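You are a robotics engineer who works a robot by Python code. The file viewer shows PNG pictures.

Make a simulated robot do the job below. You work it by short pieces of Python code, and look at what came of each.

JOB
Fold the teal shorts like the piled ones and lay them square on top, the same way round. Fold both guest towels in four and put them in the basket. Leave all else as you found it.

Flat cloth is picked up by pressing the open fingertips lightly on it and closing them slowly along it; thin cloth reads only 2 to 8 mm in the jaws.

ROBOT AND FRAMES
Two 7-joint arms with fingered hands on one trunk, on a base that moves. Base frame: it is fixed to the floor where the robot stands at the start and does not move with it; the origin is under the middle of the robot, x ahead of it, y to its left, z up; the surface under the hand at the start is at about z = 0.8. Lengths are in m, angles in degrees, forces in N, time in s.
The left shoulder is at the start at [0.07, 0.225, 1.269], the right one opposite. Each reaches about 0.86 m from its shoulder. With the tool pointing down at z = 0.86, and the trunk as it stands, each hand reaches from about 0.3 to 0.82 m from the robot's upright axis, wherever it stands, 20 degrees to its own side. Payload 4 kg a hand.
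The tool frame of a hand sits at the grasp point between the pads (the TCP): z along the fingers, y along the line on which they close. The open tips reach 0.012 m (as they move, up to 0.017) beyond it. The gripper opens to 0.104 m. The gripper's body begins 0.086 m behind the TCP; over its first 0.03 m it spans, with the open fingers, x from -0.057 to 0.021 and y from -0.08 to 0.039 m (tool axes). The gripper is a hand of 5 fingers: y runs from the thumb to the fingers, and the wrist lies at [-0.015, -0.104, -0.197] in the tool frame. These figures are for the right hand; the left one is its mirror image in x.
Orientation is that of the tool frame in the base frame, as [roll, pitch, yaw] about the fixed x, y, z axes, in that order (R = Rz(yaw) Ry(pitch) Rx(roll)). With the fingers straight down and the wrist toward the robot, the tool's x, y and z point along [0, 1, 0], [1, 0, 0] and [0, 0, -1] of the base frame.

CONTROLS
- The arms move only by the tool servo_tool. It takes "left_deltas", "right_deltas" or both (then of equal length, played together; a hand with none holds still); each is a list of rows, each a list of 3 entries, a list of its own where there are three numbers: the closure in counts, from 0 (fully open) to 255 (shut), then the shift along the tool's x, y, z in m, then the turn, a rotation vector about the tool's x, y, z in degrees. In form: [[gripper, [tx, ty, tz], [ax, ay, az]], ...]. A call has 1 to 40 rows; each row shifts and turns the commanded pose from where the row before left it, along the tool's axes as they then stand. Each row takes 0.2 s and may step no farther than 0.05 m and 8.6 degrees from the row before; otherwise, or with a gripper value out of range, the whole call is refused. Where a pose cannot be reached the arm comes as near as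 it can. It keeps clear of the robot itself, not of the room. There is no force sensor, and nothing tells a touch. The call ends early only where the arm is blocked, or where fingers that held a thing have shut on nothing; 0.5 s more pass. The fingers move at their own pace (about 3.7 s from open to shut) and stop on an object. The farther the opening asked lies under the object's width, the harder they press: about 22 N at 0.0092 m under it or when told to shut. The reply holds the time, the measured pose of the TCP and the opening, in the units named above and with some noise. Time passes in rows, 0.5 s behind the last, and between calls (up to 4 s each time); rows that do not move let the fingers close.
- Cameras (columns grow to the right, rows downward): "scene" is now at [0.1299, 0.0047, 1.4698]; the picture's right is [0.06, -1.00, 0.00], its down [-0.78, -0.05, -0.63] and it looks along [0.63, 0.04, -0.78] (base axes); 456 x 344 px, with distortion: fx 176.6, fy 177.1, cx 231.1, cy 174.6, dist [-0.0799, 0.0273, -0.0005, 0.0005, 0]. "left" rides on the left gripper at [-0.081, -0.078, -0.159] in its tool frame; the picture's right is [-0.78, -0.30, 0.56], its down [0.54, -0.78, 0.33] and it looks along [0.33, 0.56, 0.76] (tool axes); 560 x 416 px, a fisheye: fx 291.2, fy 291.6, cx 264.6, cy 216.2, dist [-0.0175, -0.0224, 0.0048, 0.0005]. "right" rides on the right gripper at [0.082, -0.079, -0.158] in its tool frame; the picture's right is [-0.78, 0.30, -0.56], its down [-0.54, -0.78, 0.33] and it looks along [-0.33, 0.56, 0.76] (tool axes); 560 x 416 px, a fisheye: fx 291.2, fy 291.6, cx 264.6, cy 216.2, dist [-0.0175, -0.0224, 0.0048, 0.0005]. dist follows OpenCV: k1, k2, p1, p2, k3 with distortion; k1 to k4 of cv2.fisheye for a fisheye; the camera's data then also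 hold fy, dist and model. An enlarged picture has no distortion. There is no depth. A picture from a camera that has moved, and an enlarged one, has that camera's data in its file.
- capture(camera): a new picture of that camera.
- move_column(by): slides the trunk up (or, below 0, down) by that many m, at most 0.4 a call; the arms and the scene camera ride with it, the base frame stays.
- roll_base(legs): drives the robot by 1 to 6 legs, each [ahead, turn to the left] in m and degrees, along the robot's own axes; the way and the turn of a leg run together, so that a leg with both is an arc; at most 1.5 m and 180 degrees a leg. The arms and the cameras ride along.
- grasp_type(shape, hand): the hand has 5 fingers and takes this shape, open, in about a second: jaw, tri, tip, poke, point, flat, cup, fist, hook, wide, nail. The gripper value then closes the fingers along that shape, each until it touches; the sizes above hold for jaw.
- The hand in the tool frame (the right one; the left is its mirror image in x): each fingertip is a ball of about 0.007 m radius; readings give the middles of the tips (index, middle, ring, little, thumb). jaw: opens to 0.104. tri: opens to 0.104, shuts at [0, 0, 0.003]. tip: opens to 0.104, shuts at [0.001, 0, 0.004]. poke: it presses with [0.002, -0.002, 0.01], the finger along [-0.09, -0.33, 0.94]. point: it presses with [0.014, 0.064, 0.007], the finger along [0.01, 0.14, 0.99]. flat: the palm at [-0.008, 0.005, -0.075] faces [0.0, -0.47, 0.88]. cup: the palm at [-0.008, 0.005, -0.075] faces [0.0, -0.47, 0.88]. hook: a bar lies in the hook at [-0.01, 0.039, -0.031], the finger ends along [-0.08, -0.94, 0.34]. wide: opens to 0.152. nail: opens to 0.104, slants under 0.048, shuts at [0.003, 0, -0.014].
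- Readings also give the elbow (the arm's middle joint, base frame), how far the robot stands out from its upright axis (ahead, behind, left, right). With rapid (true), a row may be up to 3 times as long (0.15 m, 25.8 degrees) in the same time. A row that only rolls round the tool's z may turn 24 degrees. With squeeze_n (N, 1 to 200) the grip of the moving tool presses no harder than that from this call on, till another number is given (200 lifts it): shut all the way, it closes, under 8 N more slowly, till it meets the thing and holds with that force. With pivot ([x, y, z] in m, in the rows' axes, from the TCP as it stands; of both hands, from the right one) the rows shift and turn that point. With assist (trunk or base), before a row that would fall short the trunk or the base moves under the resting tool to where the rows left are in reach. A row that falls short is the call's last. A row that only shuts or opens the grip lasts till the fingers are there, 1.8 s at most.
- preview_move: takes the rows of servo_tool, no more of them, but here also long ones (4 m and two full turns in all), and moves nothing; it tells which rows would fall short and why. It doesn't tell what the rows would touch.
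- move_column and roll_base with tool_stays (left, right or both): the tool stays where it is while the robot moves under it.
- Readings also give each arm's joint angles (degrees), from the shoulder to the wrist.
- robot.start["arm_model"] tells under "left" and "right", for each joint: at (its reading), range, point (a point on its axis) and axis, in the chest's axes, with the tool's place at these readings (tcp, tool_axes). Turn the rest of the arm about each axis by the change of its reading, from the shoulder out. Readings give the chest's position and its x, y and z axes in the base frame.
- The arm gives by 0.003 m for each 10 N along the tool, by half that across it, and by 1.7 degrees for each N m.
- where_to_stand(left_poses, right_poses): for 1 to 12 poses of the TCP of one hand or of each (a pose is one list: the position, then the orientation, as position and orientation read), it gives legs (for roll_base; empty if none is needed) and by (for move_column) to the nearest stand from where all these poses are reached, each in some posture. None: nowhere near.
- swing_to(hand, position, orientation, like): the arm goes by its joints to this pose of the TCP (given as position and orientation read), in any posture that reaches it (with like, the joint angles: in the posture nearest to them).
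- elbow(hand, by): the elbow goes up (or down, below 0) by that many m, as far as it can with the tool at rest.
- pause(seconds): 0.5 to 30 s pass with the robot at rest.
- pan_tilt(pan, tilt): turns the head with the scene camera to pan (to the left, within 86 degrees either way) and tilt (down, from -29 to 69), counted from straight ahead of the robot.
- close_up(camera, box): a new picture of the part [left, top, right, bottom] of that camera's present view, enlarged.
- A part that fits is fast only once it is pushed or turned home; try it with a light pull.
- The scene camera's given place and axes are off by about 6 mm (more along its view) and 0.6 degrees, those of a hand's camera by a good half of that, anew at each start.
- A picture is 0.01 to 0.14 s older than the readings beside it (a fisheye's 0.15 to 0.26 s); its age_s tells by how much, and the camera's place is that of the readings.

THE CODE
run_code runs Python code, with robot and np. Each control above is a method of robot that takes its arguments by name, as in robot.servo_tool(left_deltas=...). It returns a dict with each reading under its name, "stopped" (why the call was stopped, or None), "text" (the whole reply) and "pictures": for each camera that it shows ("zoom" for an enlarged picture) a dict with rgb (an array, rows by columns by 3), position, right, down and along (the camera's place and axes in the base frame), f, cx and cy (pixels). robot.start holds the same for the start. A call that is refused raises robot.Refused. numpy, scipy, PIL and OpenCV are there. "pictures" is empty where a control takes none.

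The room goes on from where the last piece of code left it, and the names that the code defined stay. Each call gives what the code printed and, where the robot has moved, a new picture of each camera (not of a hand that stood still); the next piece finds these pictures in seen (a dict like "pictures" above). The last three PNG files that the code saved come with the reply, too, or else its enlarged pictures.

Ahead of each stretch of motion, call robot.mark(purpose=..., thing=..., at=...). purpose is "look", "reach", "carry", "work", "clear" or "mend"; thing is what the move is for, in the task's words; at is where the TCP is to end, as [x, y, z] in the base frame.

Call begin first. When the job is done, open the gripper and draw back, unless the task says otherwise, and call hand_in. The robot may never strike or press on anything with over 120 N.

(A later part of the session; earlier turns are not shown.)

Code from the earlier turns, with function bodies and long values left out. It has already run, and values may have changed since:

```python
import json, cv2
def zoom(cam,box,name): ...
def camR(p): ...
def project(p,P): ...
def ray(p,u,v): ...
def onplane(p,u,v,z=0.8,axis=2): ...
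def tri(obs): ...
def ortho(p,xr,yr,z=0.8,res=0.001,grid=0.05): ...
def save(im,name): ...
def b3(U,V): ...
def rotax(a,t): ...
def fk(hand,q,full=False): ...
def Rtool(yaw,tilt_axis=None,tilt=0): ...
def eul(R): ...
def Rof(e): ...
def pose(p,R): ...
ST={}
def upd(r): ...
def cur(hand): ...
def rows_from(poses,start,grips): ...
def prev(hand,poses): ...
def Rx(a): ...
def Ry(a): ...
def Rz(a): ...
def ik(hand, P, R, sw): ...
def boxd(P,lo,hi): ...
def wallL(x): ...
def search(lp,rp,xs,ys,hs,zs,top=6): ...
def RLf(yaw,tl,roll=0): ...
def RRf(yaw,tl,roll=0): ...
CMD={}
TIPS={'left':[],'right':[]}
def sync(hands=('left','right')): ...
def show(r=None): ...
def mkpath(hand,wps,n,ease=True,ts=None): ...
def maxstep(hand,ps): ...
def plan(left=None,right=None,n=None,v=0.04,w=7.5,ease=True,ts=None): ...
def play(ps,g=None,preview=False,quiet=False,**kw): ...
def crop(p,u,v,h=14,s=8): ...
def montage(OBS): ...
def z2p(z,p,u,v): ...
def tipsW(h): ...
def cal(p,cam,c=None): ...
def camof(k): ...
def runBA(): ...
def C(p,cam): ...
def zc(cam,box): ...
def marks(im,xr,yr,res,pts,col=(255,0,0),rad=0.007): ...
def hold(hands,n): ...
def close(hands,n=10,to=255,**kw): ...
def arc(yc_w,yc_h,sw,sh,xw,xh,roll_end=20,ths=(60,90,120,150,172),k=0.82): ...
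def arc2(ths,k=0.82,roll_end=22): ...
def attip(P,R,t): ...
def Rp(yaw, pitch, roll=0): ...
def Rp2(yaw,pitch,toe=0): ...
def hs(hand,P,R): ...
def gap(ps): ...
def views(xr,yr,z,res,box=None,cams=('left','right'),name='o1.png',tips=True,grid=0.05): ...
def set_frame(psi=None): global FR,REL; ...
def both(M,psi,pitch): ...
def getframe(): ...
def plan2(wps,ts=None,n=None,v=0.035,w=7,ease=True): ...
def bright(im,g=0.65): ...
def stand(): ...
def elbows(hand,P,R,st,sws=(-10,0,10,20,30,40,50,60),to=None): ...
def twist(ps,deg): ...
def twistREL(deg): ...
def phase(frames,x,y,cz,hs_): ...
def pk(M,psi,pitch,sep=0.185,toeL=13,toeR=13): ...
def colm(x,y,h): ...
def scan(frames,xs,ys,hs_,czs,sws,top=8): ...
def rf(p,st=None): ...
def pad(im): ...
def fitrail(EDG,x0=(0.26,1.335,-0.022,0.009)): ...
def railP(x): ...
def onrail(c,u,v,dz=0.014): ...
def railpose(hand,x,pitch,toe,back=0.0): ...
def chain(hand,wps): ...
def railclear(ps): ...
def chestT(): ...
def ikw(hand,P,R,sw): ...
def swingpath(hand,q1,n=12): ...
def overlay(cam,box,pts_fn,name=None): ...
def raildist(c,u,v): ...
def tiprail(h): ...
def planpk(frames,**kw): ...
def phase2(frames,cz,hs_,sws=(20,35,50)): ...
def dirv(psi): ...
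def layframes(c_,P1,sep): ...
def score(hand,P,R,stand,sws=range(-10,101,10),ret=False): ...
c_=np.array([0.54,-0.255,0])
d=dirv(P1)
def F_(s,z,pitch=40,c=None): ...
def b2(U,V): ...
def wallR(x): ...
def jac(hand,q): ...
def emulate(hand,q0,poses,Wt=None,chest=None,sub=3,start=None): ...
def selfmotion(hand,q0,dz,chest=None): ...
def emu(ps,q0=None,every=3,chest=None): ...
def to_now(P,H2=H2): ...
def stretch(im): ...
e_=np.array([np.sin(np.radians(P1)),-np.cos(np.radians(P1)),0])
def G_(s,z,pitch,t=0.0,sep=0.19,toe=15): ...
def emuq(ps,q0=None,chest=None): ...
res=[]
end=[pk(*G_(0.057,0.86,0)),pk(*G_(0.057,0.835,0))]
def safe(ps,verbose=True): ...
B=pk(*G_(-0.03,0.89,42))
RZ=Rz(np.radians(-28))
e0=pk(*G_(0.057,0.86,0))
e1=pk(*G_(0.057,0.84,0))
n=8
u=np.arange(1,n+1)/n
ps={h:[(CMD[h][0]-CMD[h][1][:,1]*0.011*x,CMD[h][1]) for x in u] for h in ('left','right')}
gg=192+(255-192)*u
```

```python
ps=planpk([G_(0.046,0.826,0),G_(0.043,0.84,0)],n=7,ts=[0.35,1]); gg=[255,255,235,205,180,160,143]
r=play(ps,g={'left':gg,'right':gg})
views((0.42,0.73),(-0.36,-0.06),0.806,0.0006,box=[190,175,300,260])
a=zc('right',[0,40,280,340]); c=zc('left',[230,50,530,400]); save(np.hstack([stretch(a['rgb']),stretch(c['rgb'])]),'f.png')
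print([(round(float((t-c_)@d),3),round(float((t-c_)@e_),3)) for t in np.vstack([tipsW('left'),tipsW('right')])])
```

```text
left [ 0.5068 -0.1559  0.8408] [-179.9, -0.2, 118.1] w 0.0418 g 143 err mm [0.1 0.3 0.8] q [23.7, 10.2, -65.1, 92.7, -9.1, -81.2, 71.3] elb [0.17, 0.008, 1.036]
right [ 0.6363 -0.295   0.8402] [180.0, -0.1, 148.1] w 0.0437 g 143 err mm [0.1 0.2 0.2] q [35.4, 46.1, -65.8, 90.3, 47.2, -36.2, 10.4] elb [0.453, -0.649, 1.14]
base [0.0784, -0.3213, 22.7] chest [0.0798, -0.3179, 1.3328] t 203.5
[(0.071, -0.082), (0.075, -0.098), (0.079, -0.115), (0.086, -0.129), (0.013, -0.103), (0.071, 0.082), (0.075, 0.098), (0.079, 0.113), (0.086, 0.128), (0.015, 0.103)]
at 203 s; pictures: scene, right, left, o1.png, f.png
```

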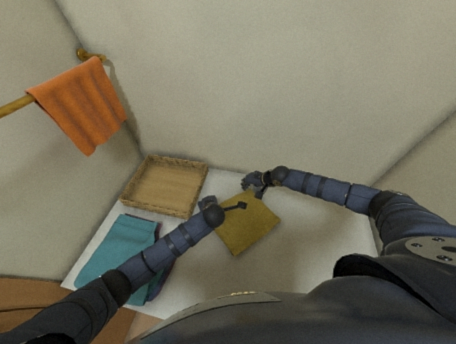

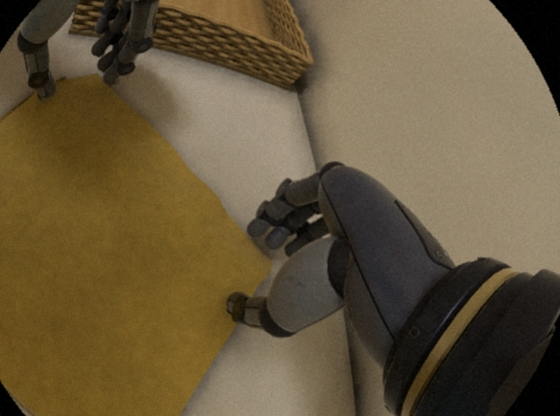

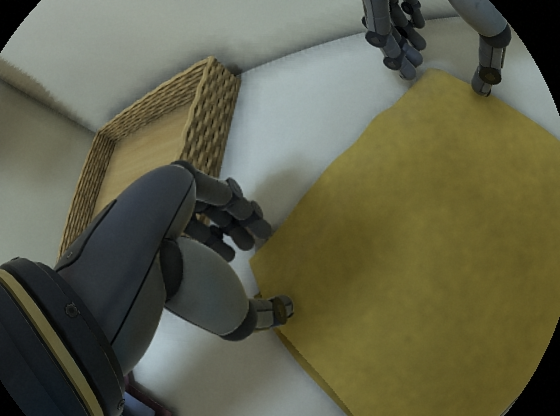

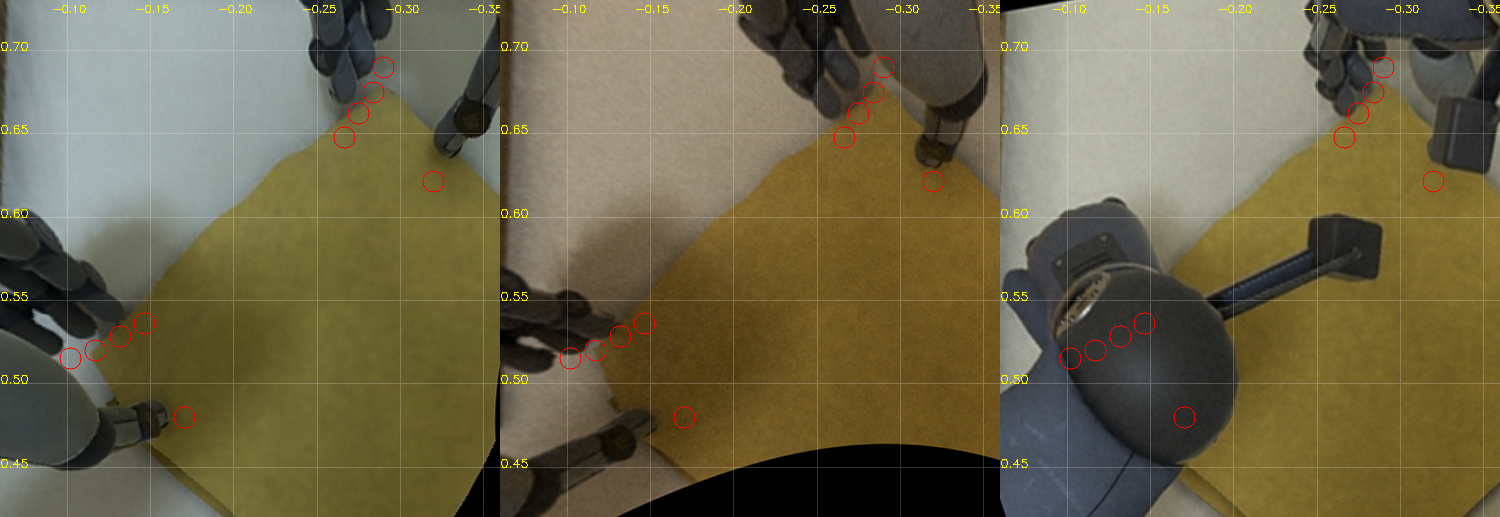

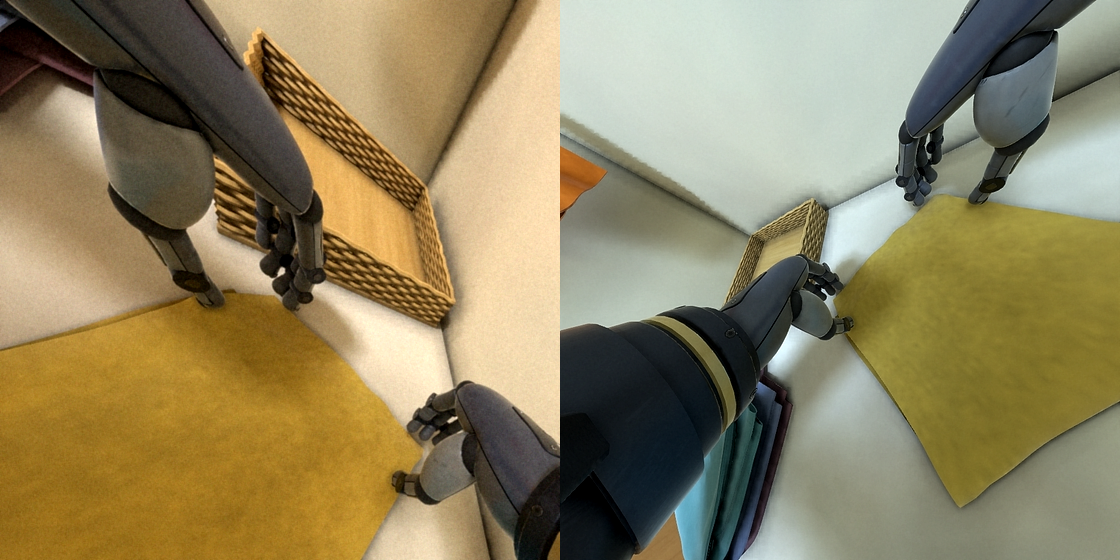

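```python
ps=planpk([G_(0.043,0.8138,0)],v=0.012); r=play(ps)
n=12; u=np.arange(1,n+1)/n
ps={h:[(CMD[h][0]-CMD[h][1][:,1]*0.016*x,CMD[h][1]) for x in u] for h in ('left','right')}
gg=143+(255-143)*u
r=play(ps,g={'left':gg,'right':gg})
print(ST['left_fingertips'],ST['right_fingertips'])
save(np.vstack([np.hstack([zc('left',[200,190,340,330])['rgb'],zc('right',[190,190,330,330])['rgb']]),np.hstack([zc('right',[10,20,150,160])['rgb'],zc('left',[370,10,510,150])['rgb']])]),'f.png')
```

```text
left [ 0.5065 -0.1568  0.817 ] [-179.9, -0.1, 118.1] w 0.0447 g 143 err mm [-0.2 -0.6  3.2] q [22.7, 9.4, -65.5, 88.4, -10.5, -77.2, 72.6] elb [0.167, 0.002, 1.033]
right [ 0.6355 -0.2949  0.8161] [179.9, -0.1, 148.1] w 0.0445 g 143 err mm [-0.7  0.3  2.3] q [34.2, 44.0, -66.5, 85.9, 47.0, -33.1, 8.7] elb [0.45, -0.641, 1.131]
base [0.0784, -0.3213, 22.7] chest [0.0783, -0.3182, 1.3331] t 204.5
left [ 0.4946 -0.1642  0.8163] [179.8, 0.0, 118.1] w 0.0104 g 255 err mm [ 2.1 -0.5  2.5] q [21.1, 9.8, -66.1, 90.4, -12.2, -78.2, 73.5] elb [0.158, -0.0, 1.029]
right [ 0.627  -0.3075  0.8153] [179.8, -0.2, 148.2] w 0.0099 g 255 err mm [-0.8  1.2  1.5] q [32.5, 46.3, -66.1, 88.4, 46.3, -32.2, 9.4] elb [0.444, -0.654, 1.134]
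base [0.0784, -0.3213, 22.7] chest [0.0793, -0.3179, 1.3329] t 207.4
[[-0.0066, 0.0131, 0.0038], [0.0113, 0.0134, 0.0035], [0.0283, 0.0073, 0.0009], [0.0409, 0.0094, -0.0122], [-0.001, -0.0043, 0.0]] [[0.0075, 0.0137, 0.0049], [-0.0109, 0.0125, 0.0043], [-0.0267, 0.008, -0.0003], [-0.0427, 0.0104, -0.0125], [0.0034, -0.0064, 0.0012]]
at 207 s; pictures: scene, right, left, f.png
```

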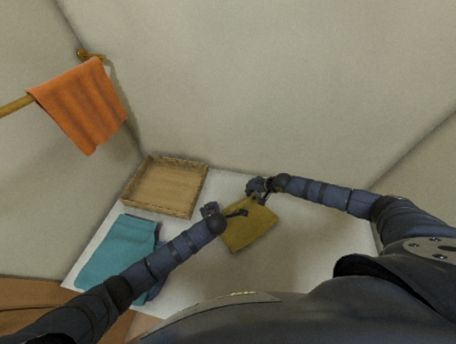

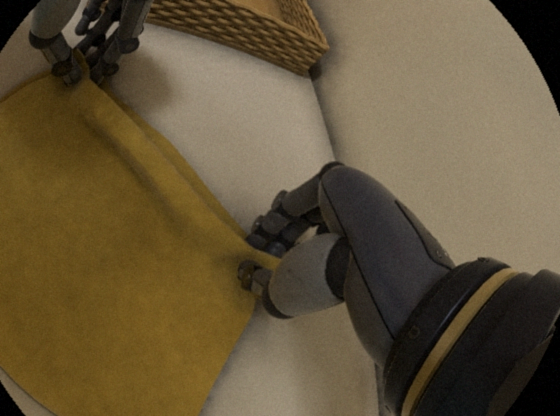

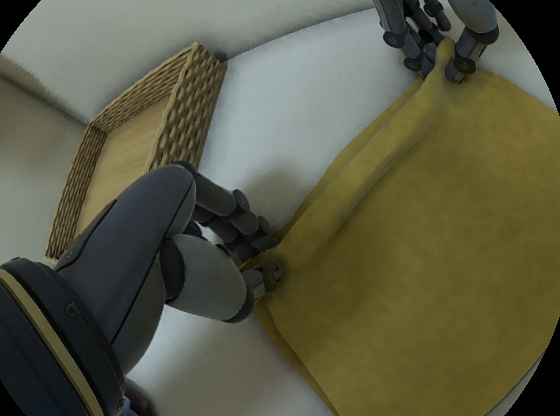

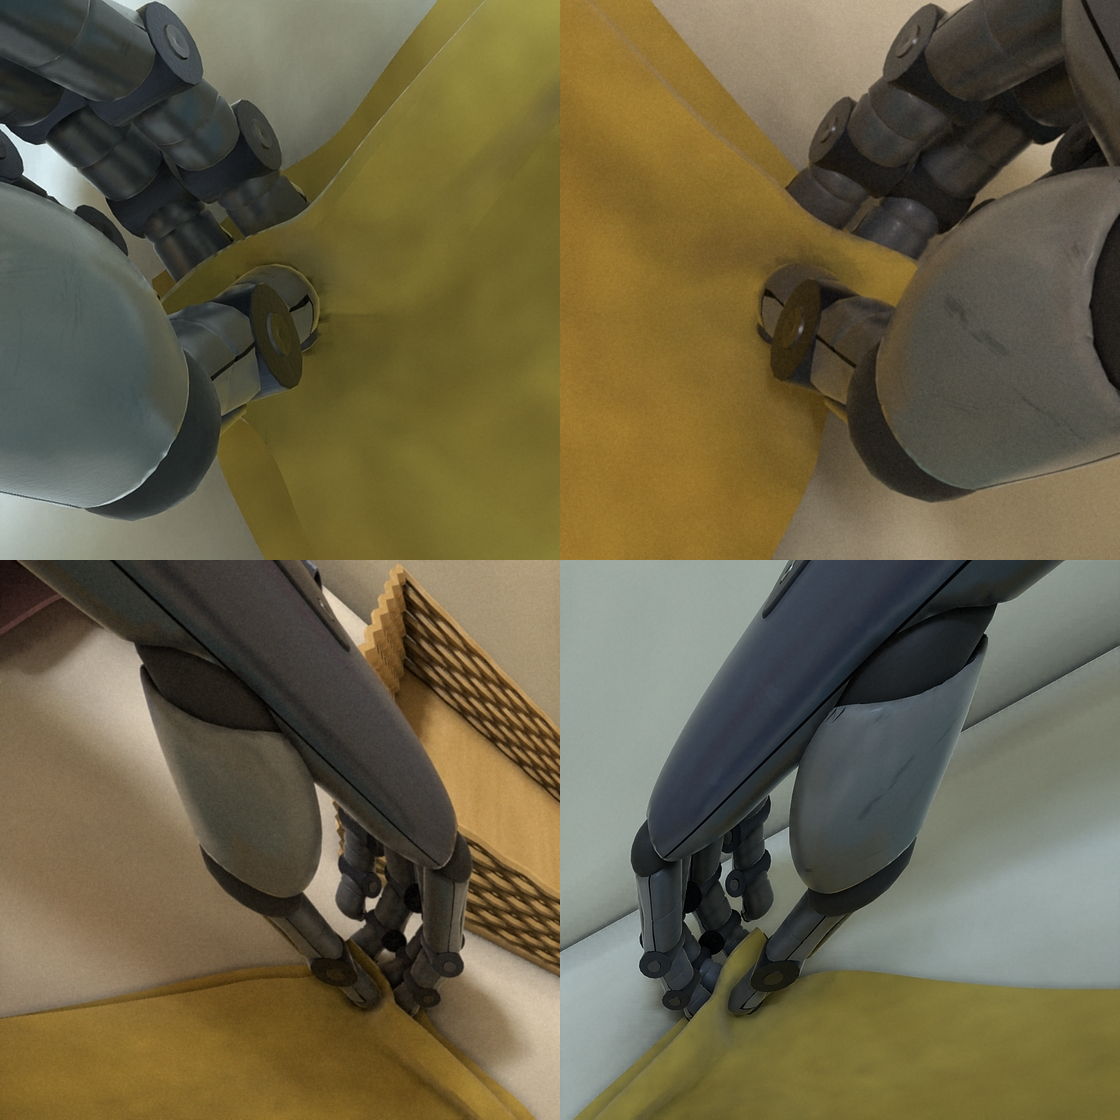

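```python
M=(CMD['left'][0]+CMD['right'][0])/2; SEPm=float(np.linalg.norm(CMD['left'][0]-CMD['right'][0])); print((M-c_)@d,SEPm)
ps=planpk([G_(0.02,0.84,0,sep=SEPm),G_(-0.005,0.885,0,sep=SEPm)],v=0.018)
if safe(ps): r=play(ps)
a=zc('right',[0,20,300,380]); c=zc('left',[230,20,540,410]); save(np.hstack([stretch(a['rgb']),stretch(c['rgb'])]),'f.png')
ZS=zc('scene',[180,165,310,265]); save(cv2.resize(ZS['rgb'],None,fx=2,fy=2,interpolation=cv2.INTER_CUBIC),'g.png')
```

```text
0.027545186779374863 0.1982822094432807
left elbow clearance to centre 0.209 end [ 1.570e-01 -1.000e-03  1.029e+00] [ 21.  10. -66. 104. -12. -92.  71.]
right elbow clearance to centre 0.138 end [ 0.437 -0.698  1.17 ] [ 32.  56. -63. 105.  45. -40.  16.]
left [ 0.4691 -0.1861  0.8856] [180.0, -0.1, 118.1] w 0.0064 g 255 err mm [ 0.4 -0.2  0.6] q [20.9, 9.5, -66.5, 104.4, -12.2, -92.4, 70.7] elb [0.158, -0.001, 1.029]
right [ 0.6034 -0.3305  0.884 ] [-180.0, -0.2, 148.1] w 0.0091 g 255 err mm [-0.6  0.4 -1. ] q [32.8, 56.3, -64.0, 105.1, 45.2, -39.0, 16.6] elb [0.439, -0.698, 1.172]
base [0.0784, -0.3213, 22.7] chest [0.0797, -0.3181, 1.3331] t 209.0
at 209 s; pictures: scene, right, left, f.png, g.png
```

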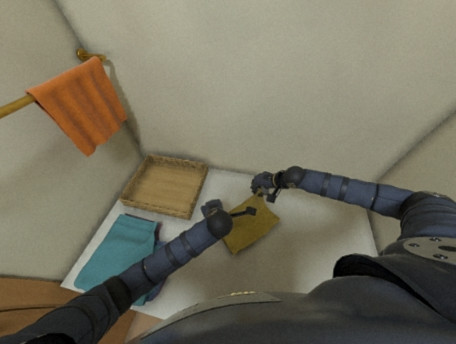

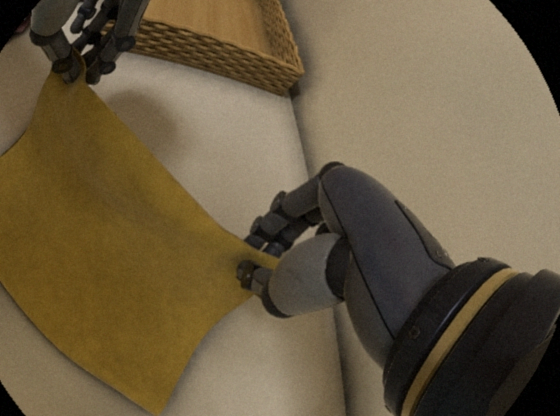

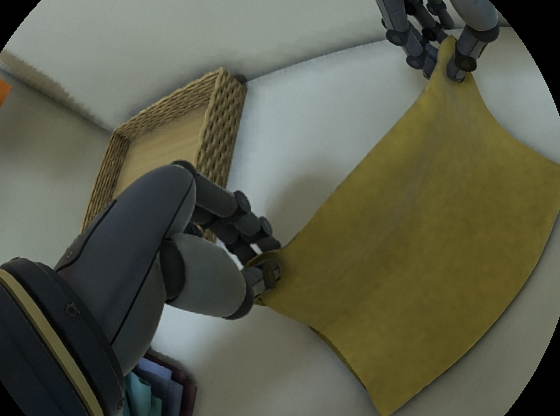

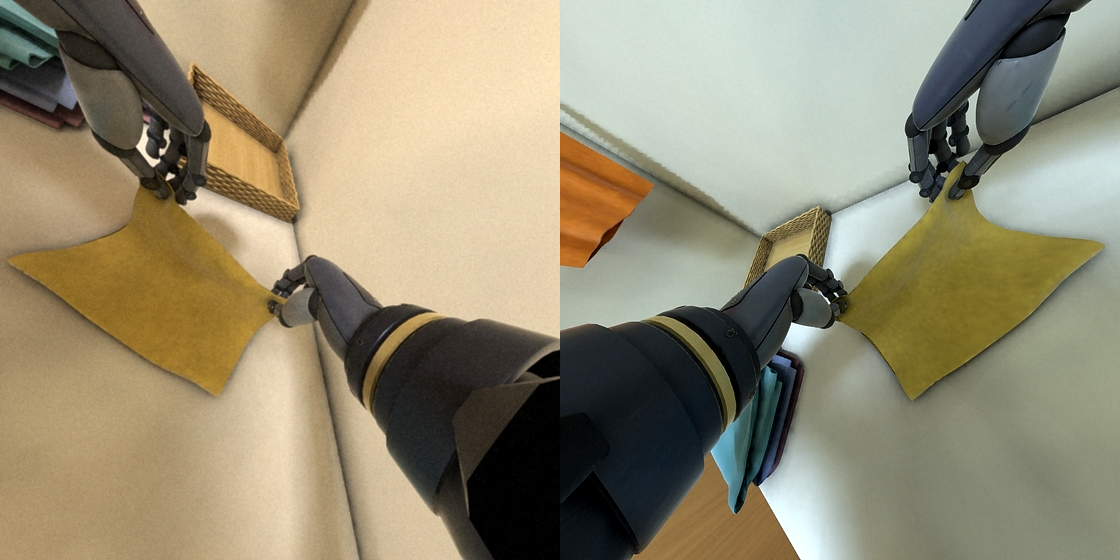

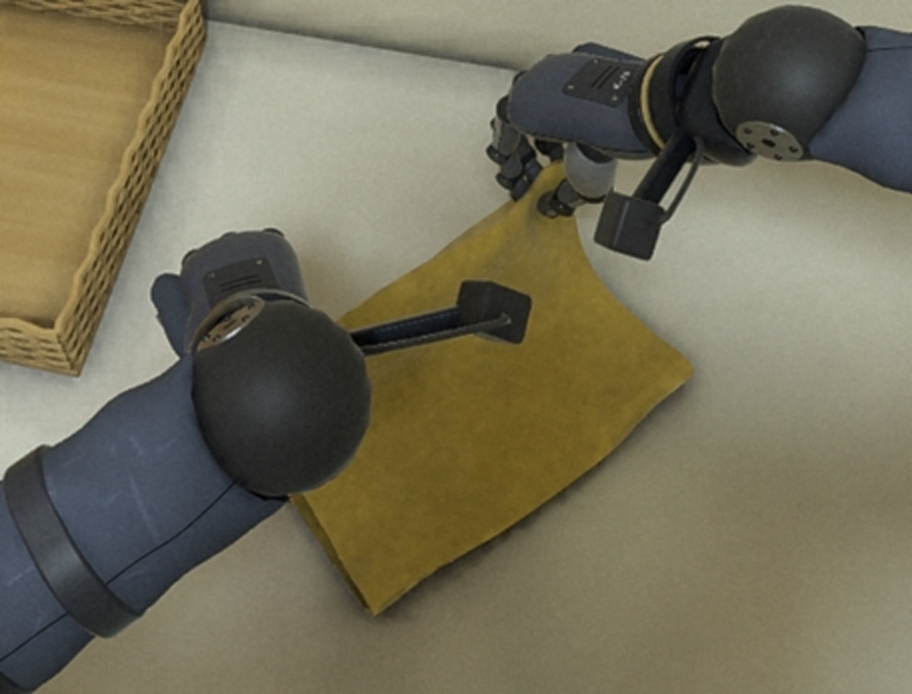

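```python
outl=np.array([c_+s*d+t*e_+[0,0,0.803] for s,t in [(-0.13,-0.125),(-0.05,-0.13),(0.05,-0.13),(0.05,0),(0.05,0.118),(-0.05,0.118),(-0.13,0.12)]])
ims=[]
for cam in ('right','left'):
    p=seen[cam]; im=stretch(p['rgb']).copy(); pts=np.vstack([np.linspace(outl[i],outl[i+1],10) for i in range(len(outl)-1)])
    for u,v in project(C(p,cam),pts): cv2.circle(im,(int(u),int(v)),1,(255,0,0),-1)
    ims.append(im)
save(cv2.resize(np.hstack(ims),None,fx=1.4,fy=1.4),'f.png')
save(np.hstack([stretch(zc('left',[235,240,365,380])['rgb']),stretch(zc('left',[400,20,530,170])['rgb'])]),'g.png')
```

```text
at 209 s; pictures: f.png, g.png
```

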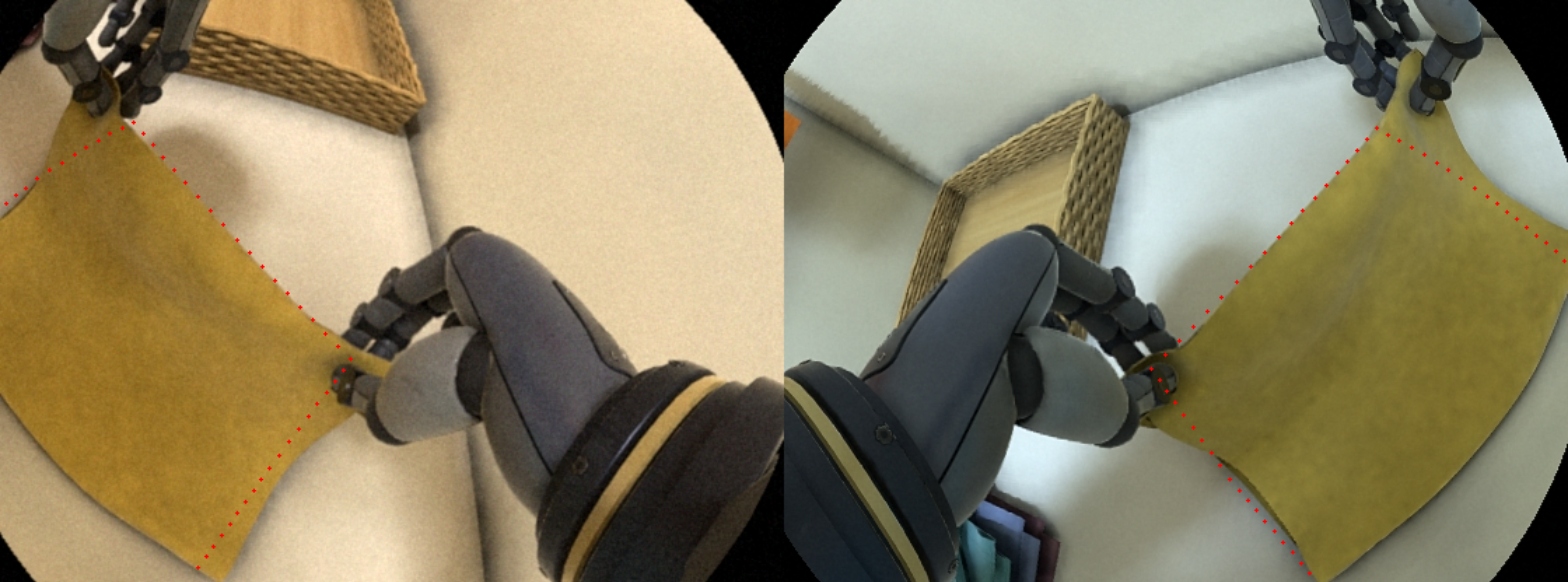

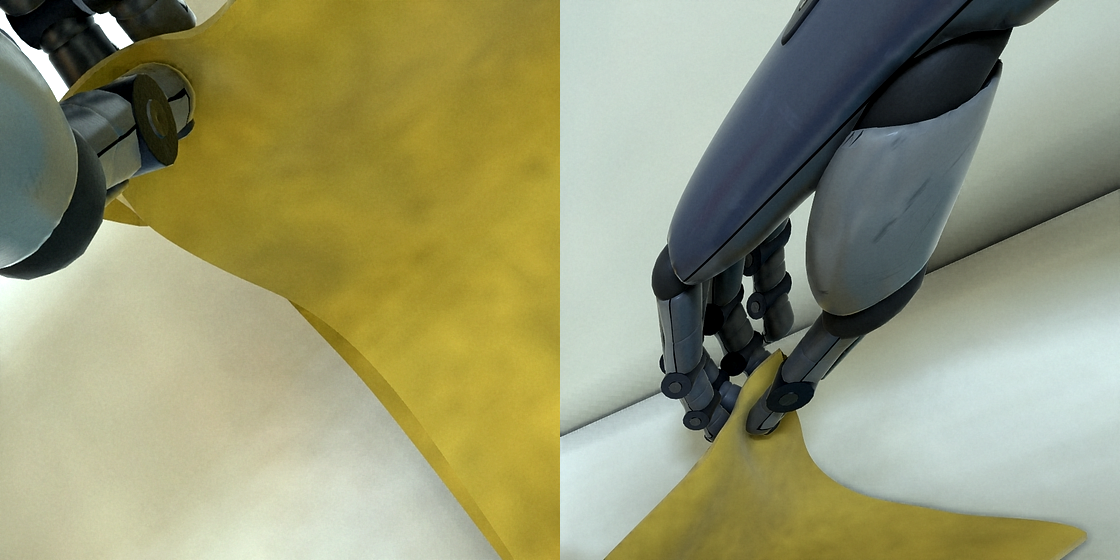

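```python
ps=planpk([G_(-0.06,0.935,0,sep=SEPm)],v=0.018)
if safe(ps): r=play(ps)
ZS=zc('scene',[180,165,310,265]); save(cv2.resize(ZS['rgb'],None,fx=2,fy=2,interpolation=cv2.INTER_CUBIC),'g.png')
```

```text
left elbow clearance to centre 0.204 end [ 0.158 -0.024  1.024] [  19.    6.  -70.  114.  -16. -105.   70.]
right elbow clearance to centre 0.091 end [ 0.418 -0.745  1.218] [ 30.  68. -61. 120.  44. -41.  23.]
left [ 0.4291 -0.2237  0.9357] [180.0, -0.1, 118.1] w 0.0064 g 255 err mm [ 0.6 -0.3  0.7] q [19.8, 6.0, -70.3, 114.2, -15.8, -105.4, 70.5] elb [0.16, -0.023, 1.025]
right [ 0.5631 -0.3683  0.9345] [-180.0, -0.2, 148.1] w 0.0091 g 255 err mm [-0.6  0.1 -0.5] q [29.7, 68.2, -61.1, 120.1, 44.5, -40.6, 22.5] elb [0.418, -0.745, 1.217]
base [0.0784, -0.3213, 22.7] chest [0.0796, -0.3182, 1.3331] t 210.6
at 211 s; pictures: scene, right, left, g.png
```

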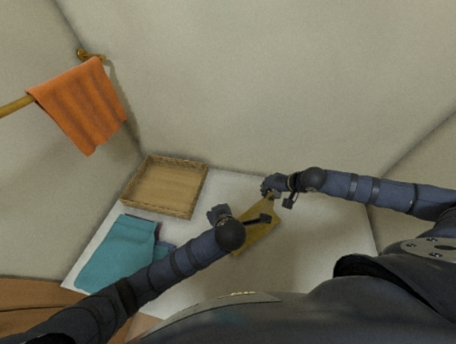

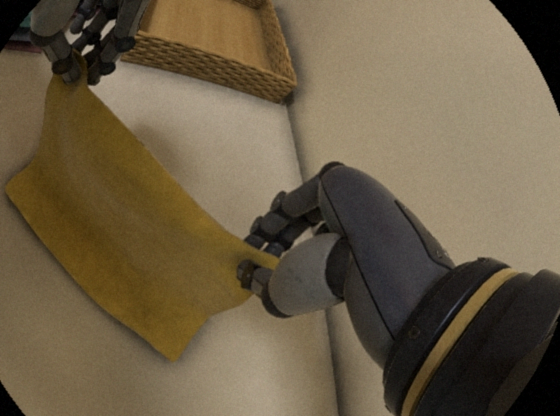

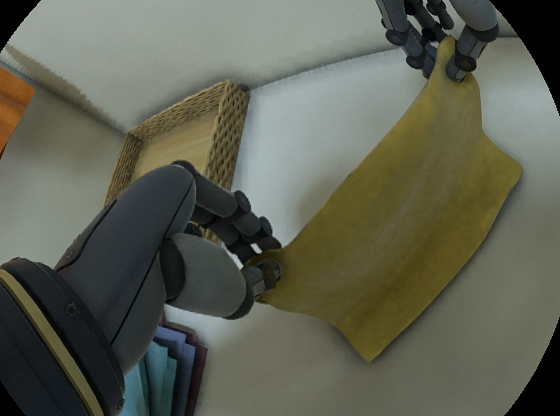

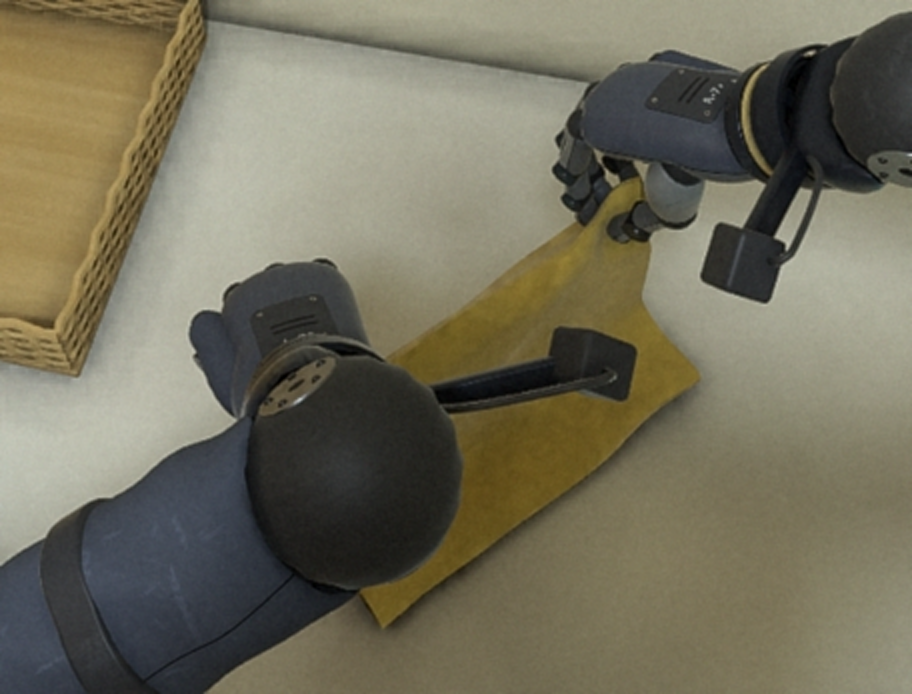

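```python
ps=planpk([G_(-0.015,0.895,0,sep=SEPm),G_(0.012,0.862,0,sep=SEPm)],v=0.018)
if safe(ps): r=play(ps,quiet=True)
a0=zc('left',[235,200,365,340]); b0=zc('right',[190,200,320,340])
r=play(hold(['left','right'],3),g={'left':228,'right':228})
print(ST['left_fingertips'],ST['right_fingertips'])
a=zc('left',[235,200,365,340]); b=zc('right',[190,200,320,340])
save(np.vstack([np.hstack([stretch(a0['rgb']),stretch(b0['rgb'])]),np.hstack([stretch(a['rgb']),stretch(b['rgb'])])]),'f.png')
```

```text
left elbow clearance to centre 0.205 end [0.159 0.004 1.031] [ 21.  10. -66. 100. -11. -87.  72.]
right elbow clearance to centre 0.096 end [ 0.443 -0.68   1.157] [ 33.  52. -65.  99.  45. -38.  14.]
left [ 0.4815 -0.1737  0.8622] [-179.9, -0.2, 118.1] w 0.0099 g 228 err mm [0.3 0.6 0.2] q [21.6, 10.3, -66.1, 99.8, -11.1, -87.4, 71.4] elb [0.16, 0.004, 1.031]
right [ 0.6165 -0.3189  0.8619] [-180.0, -0.1, 148.1] w 0.0119 g 228 err mm [ 0.1  0.4 -0.1] q [33.0, 52.2, -64.2, 99.0, 45.7, -37.6, 13.7] elb [0.443, -0.68, 1.156]
base [0.0784, -0.3213, 22.7] chest [0.0798, -0.3179, 1.3325] t 214.6
[[-0.0057, 0.0126, 0.0038], [0.011, 0.0128, 0.0033], [0.028, 0.0126, 0.0011], [0.0429, 0.0151, -0.0126], [-0.0004, -0.014, 0.0031]] [[0.0062, 0.0115, 0.0036], [-0.0115, 0.012, 0.0042], [-0.0263, 0.0127, -0.0003], [-0.0434, 0.015, -0.0126], [0.0, -0.015, 0.0024]]
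at 215 s; pictures: scene, right, left, f.png
```

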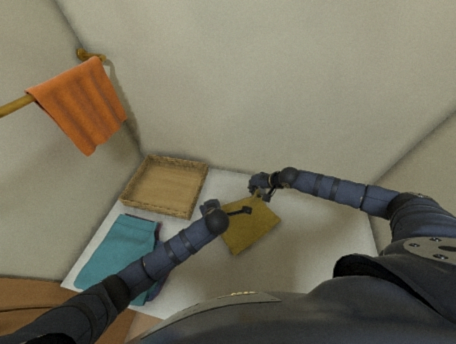

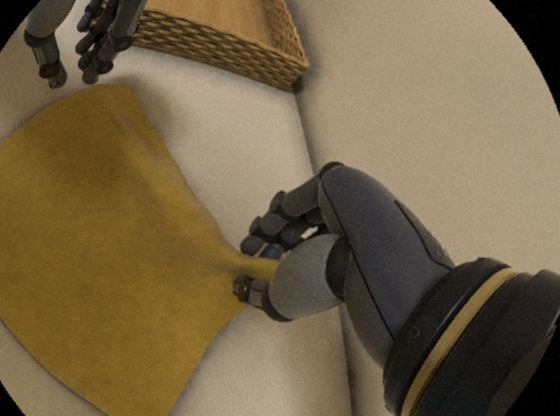

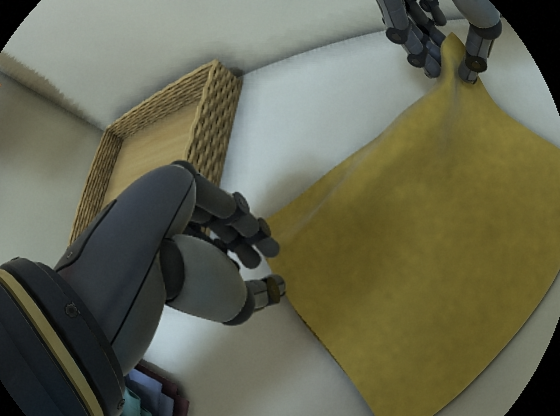

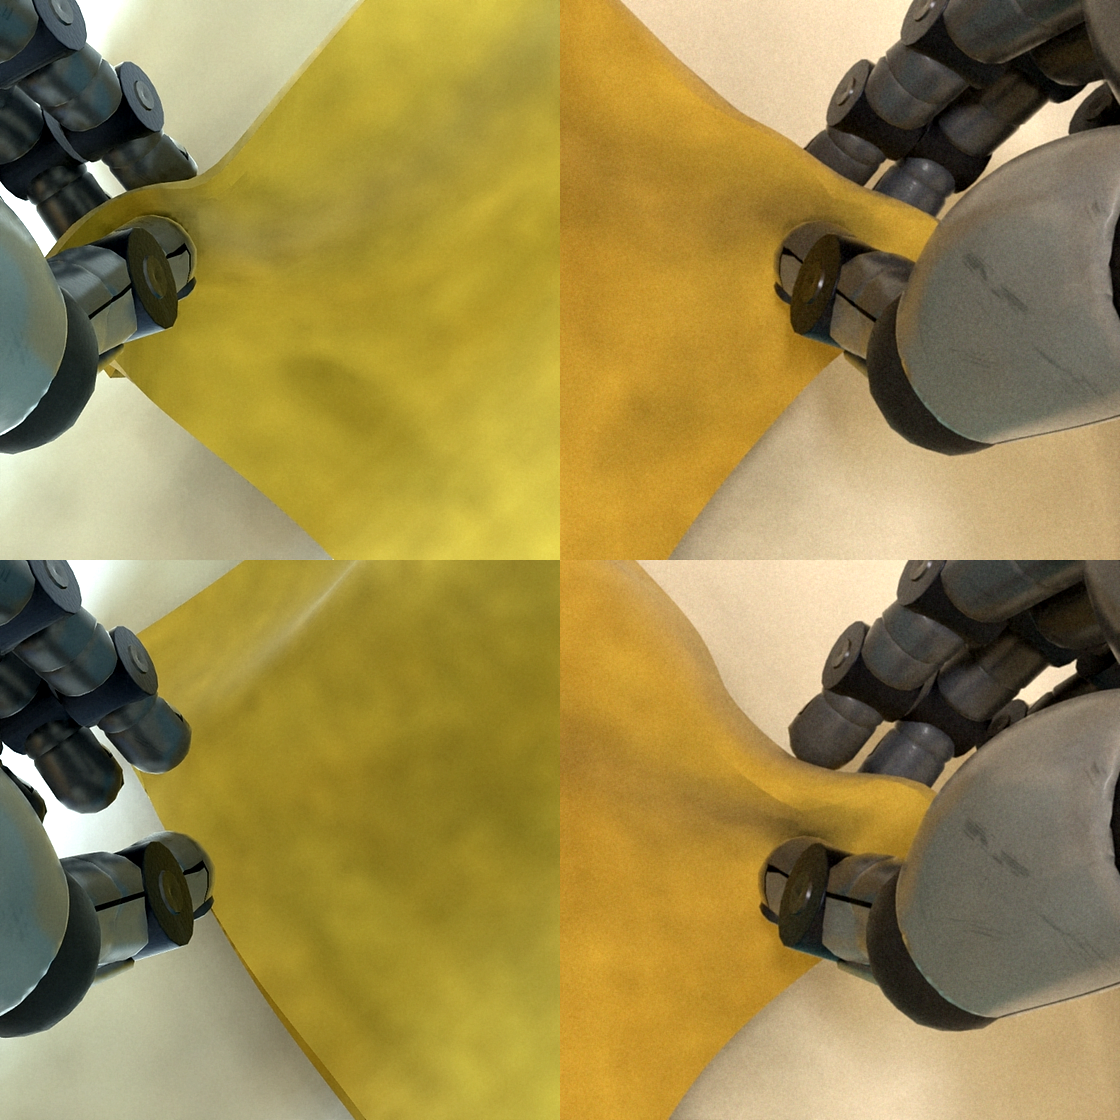

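```python
import inspect
r=robot.capture(camera='right'); r2=robot.capture(camera='scene'); r3=robot.capture(camera='left')
from PIL import Image
Image.fromarray(r['pictures']['right']['rgb']).resize((1120,832)).save('r.png')
Image.fromarray(r2['pictures']['scene']['rgb']).resize((1368,1032)).save('s.png')
Image.fromarray(r3['pictures']['left']['rgb']).resize((1120,832)).save('l.png')
print(r['text'])
```

```text
taken
at 215 s; pictures: r.png, s.png, l.png
```

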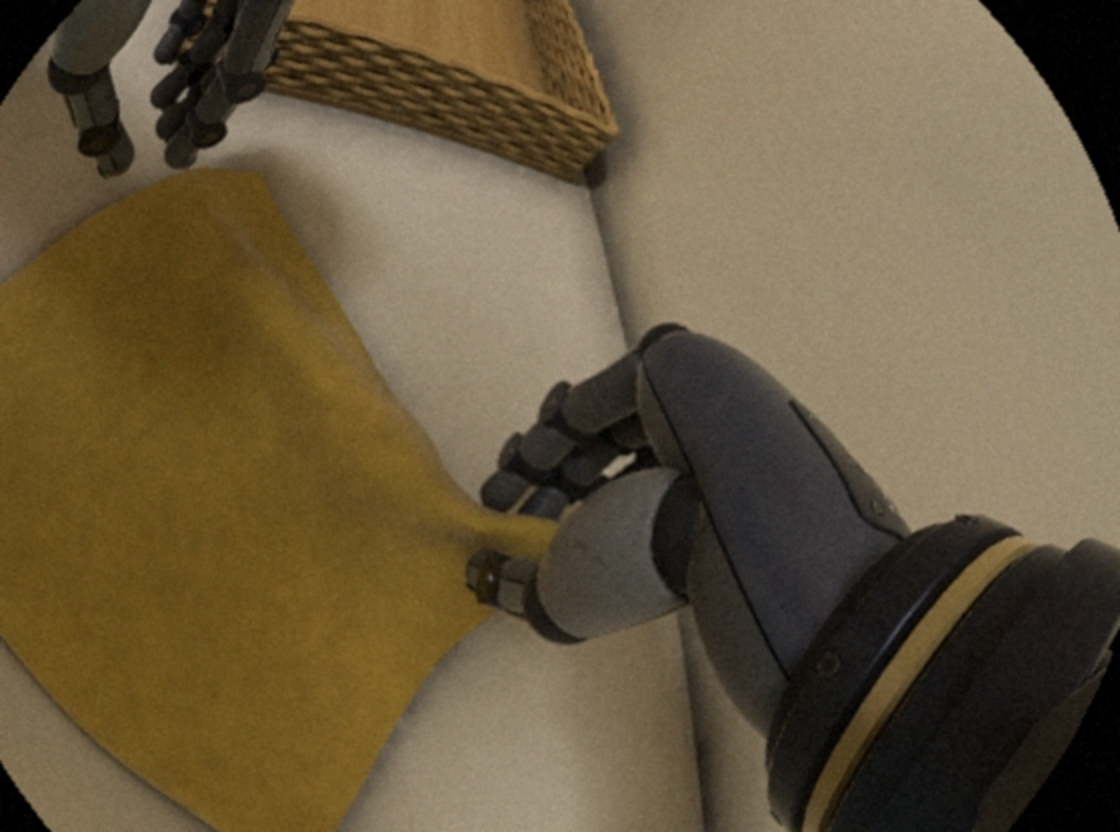

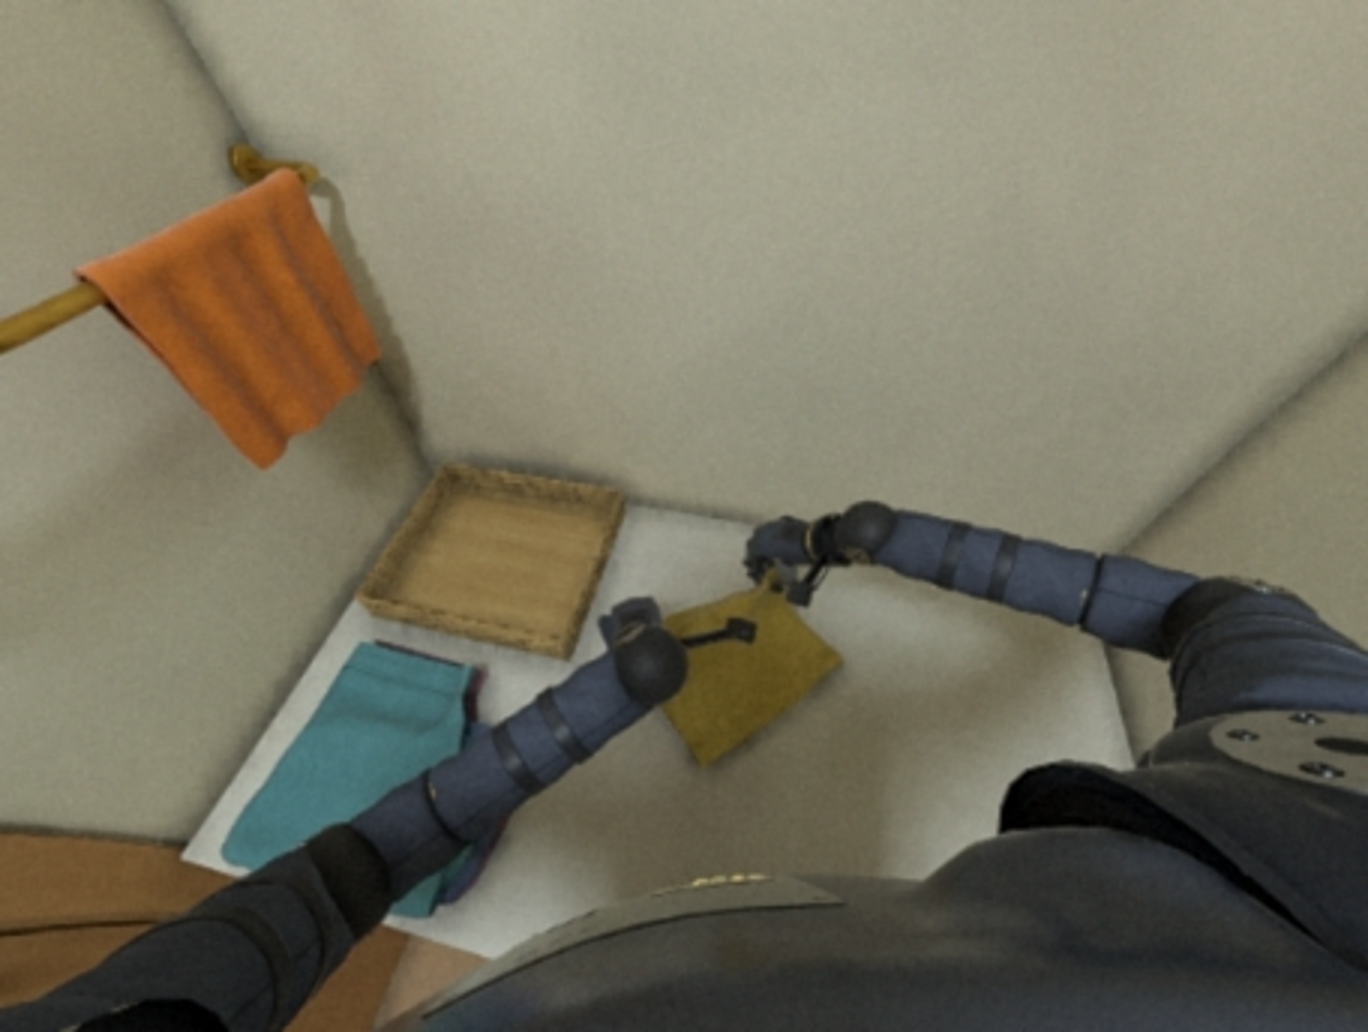

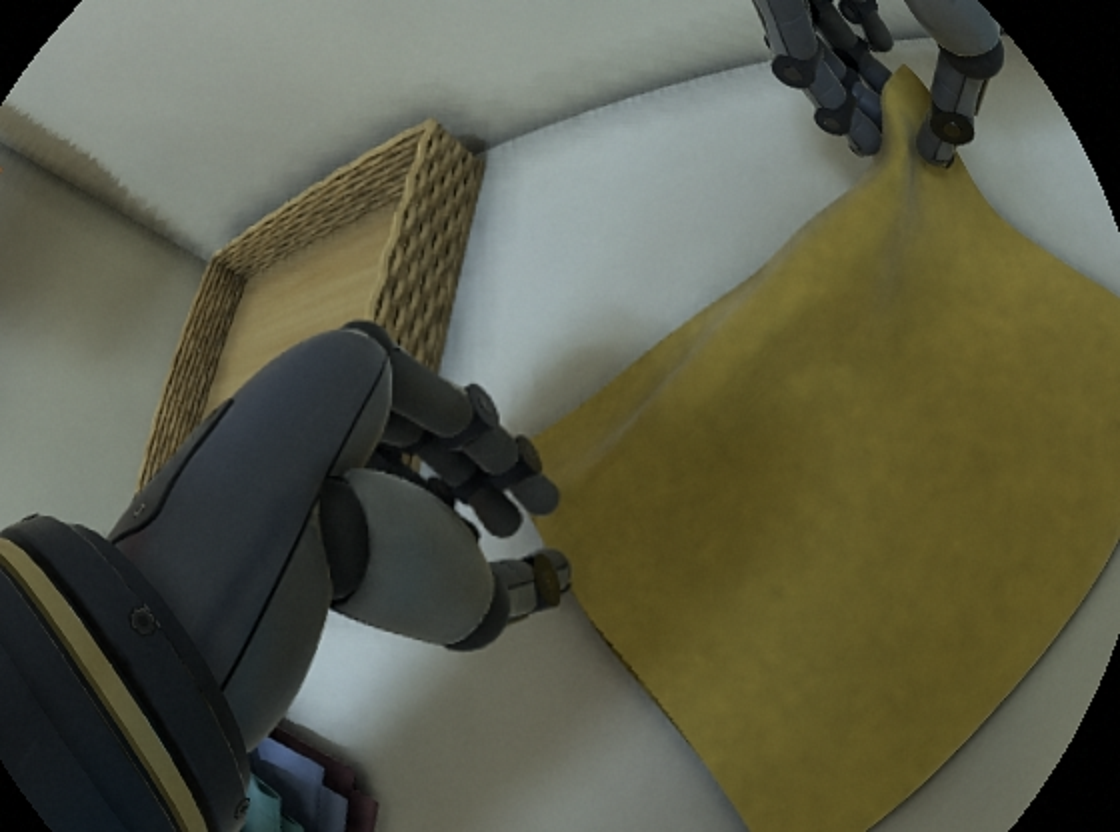

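```python
a=zc('left',[340,10,520,150]); b=zc('right',[180,200,320,340]); c=zc('scene',[200,175,290,260])
import cv2
def rs(im,h=700): return cv2.resize(im,(int(im.shape[1]*h/im.shape[0]),h),interpolation=cv2.INTER_CUBIC)
save(rs(stretch(a['rgb'])),'a.png'); save(rs(stretch(b['rgb'])),'b.png'); save(rs(stretch(c['rgb'])),'c.png')
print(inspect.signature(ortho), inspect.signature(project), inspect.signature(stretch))
print(tipsW('right').round(4)); print(tipsW('left').round(4))
```

```text
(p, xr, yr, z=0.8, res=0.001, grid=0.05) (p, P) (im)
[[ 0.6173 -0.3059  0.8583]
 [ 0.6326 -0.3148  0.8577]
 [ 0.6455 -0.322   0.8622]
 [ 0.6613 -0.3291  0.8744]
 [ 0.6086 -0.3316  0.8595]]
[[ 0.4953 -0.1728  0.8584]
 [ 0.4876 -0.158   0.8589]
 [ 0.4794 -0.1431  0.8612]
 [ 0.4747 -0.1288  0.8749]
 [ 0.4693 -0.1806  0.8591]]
at 215 s; pictures: a.png, b.png, c.png
```

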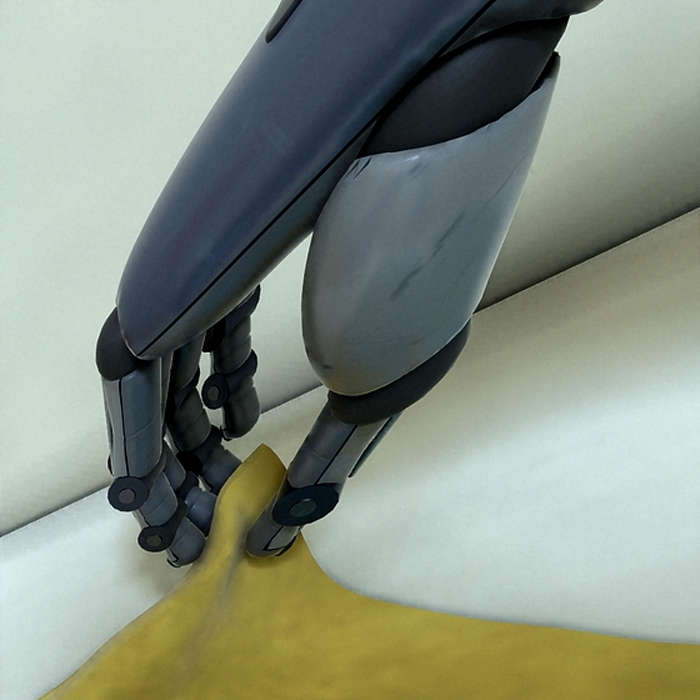

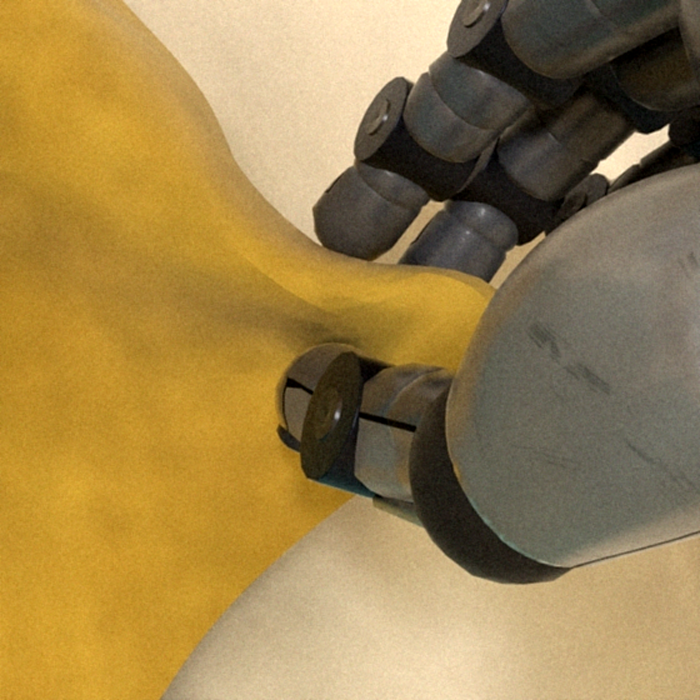

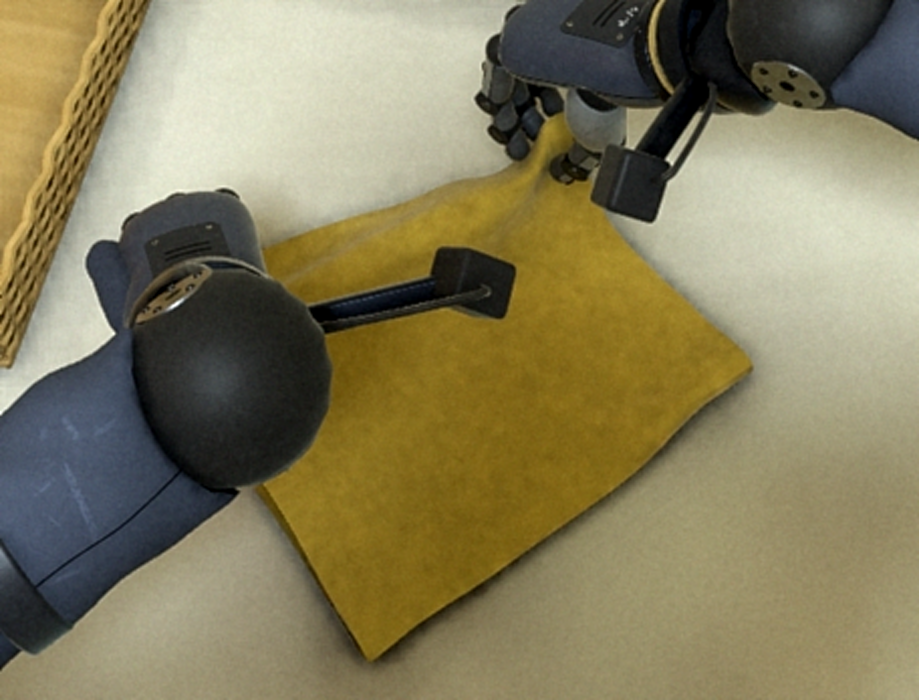

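```python
print(ST.keys())
for h in TIPS: 
    seenc={}
    for g,w,t in TIPS[h]: seenc[g]=(w,t)
    print(h,sorted((g,w) for g,(w,t) in seenc.items()))
```

```text
dict_keys(['stopped', 'time_s', 'left_position', 'left_orientation', 'left_grip_width', 'left_shape', 'left_fingertips', 'left_joint angles', 'left_elbow', 'right_position', 'right_orientation', 'right_grip_width', 'right_shape', 'right_fingertips', 'right_joint angles', 'right_elbow', 'trunk travel left (down, up)', 'robot x, y, heading', 'stands out', 'chest position', 'chest axes', 'head pan, tilt', 'arm_model', "left joints allow a turn about the tool's z of", "right joints allow a turn about the tool's z of", 'stopped in leg 3', 'right hand out of reach, approached as far as the arm can', 'stopped (right hand)'])
left [(0, 0.1013), (20, 0.0963), (60, 0.0802), (110, 0.0578), (115, 0.0563), (120, 0.0541), (125, 0.0525), (143, 0.0447), (150, 0.0418), (192, 0.0269), (228, 0.0099), (255, 0.0064)]
right [(0, 0.103), (20, 0.0973), (110, 0.0579), (115, 0.0555), (120, 0.0541), (125, 0.0526), (130, 0.05), (143, 0.0445), (150, 0.0413), (192, 0.0276), (228, 0.0119), (245, 0.005), (255, 0.0091)]
at 215 s; pictures: none, as the robot has not moved
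```

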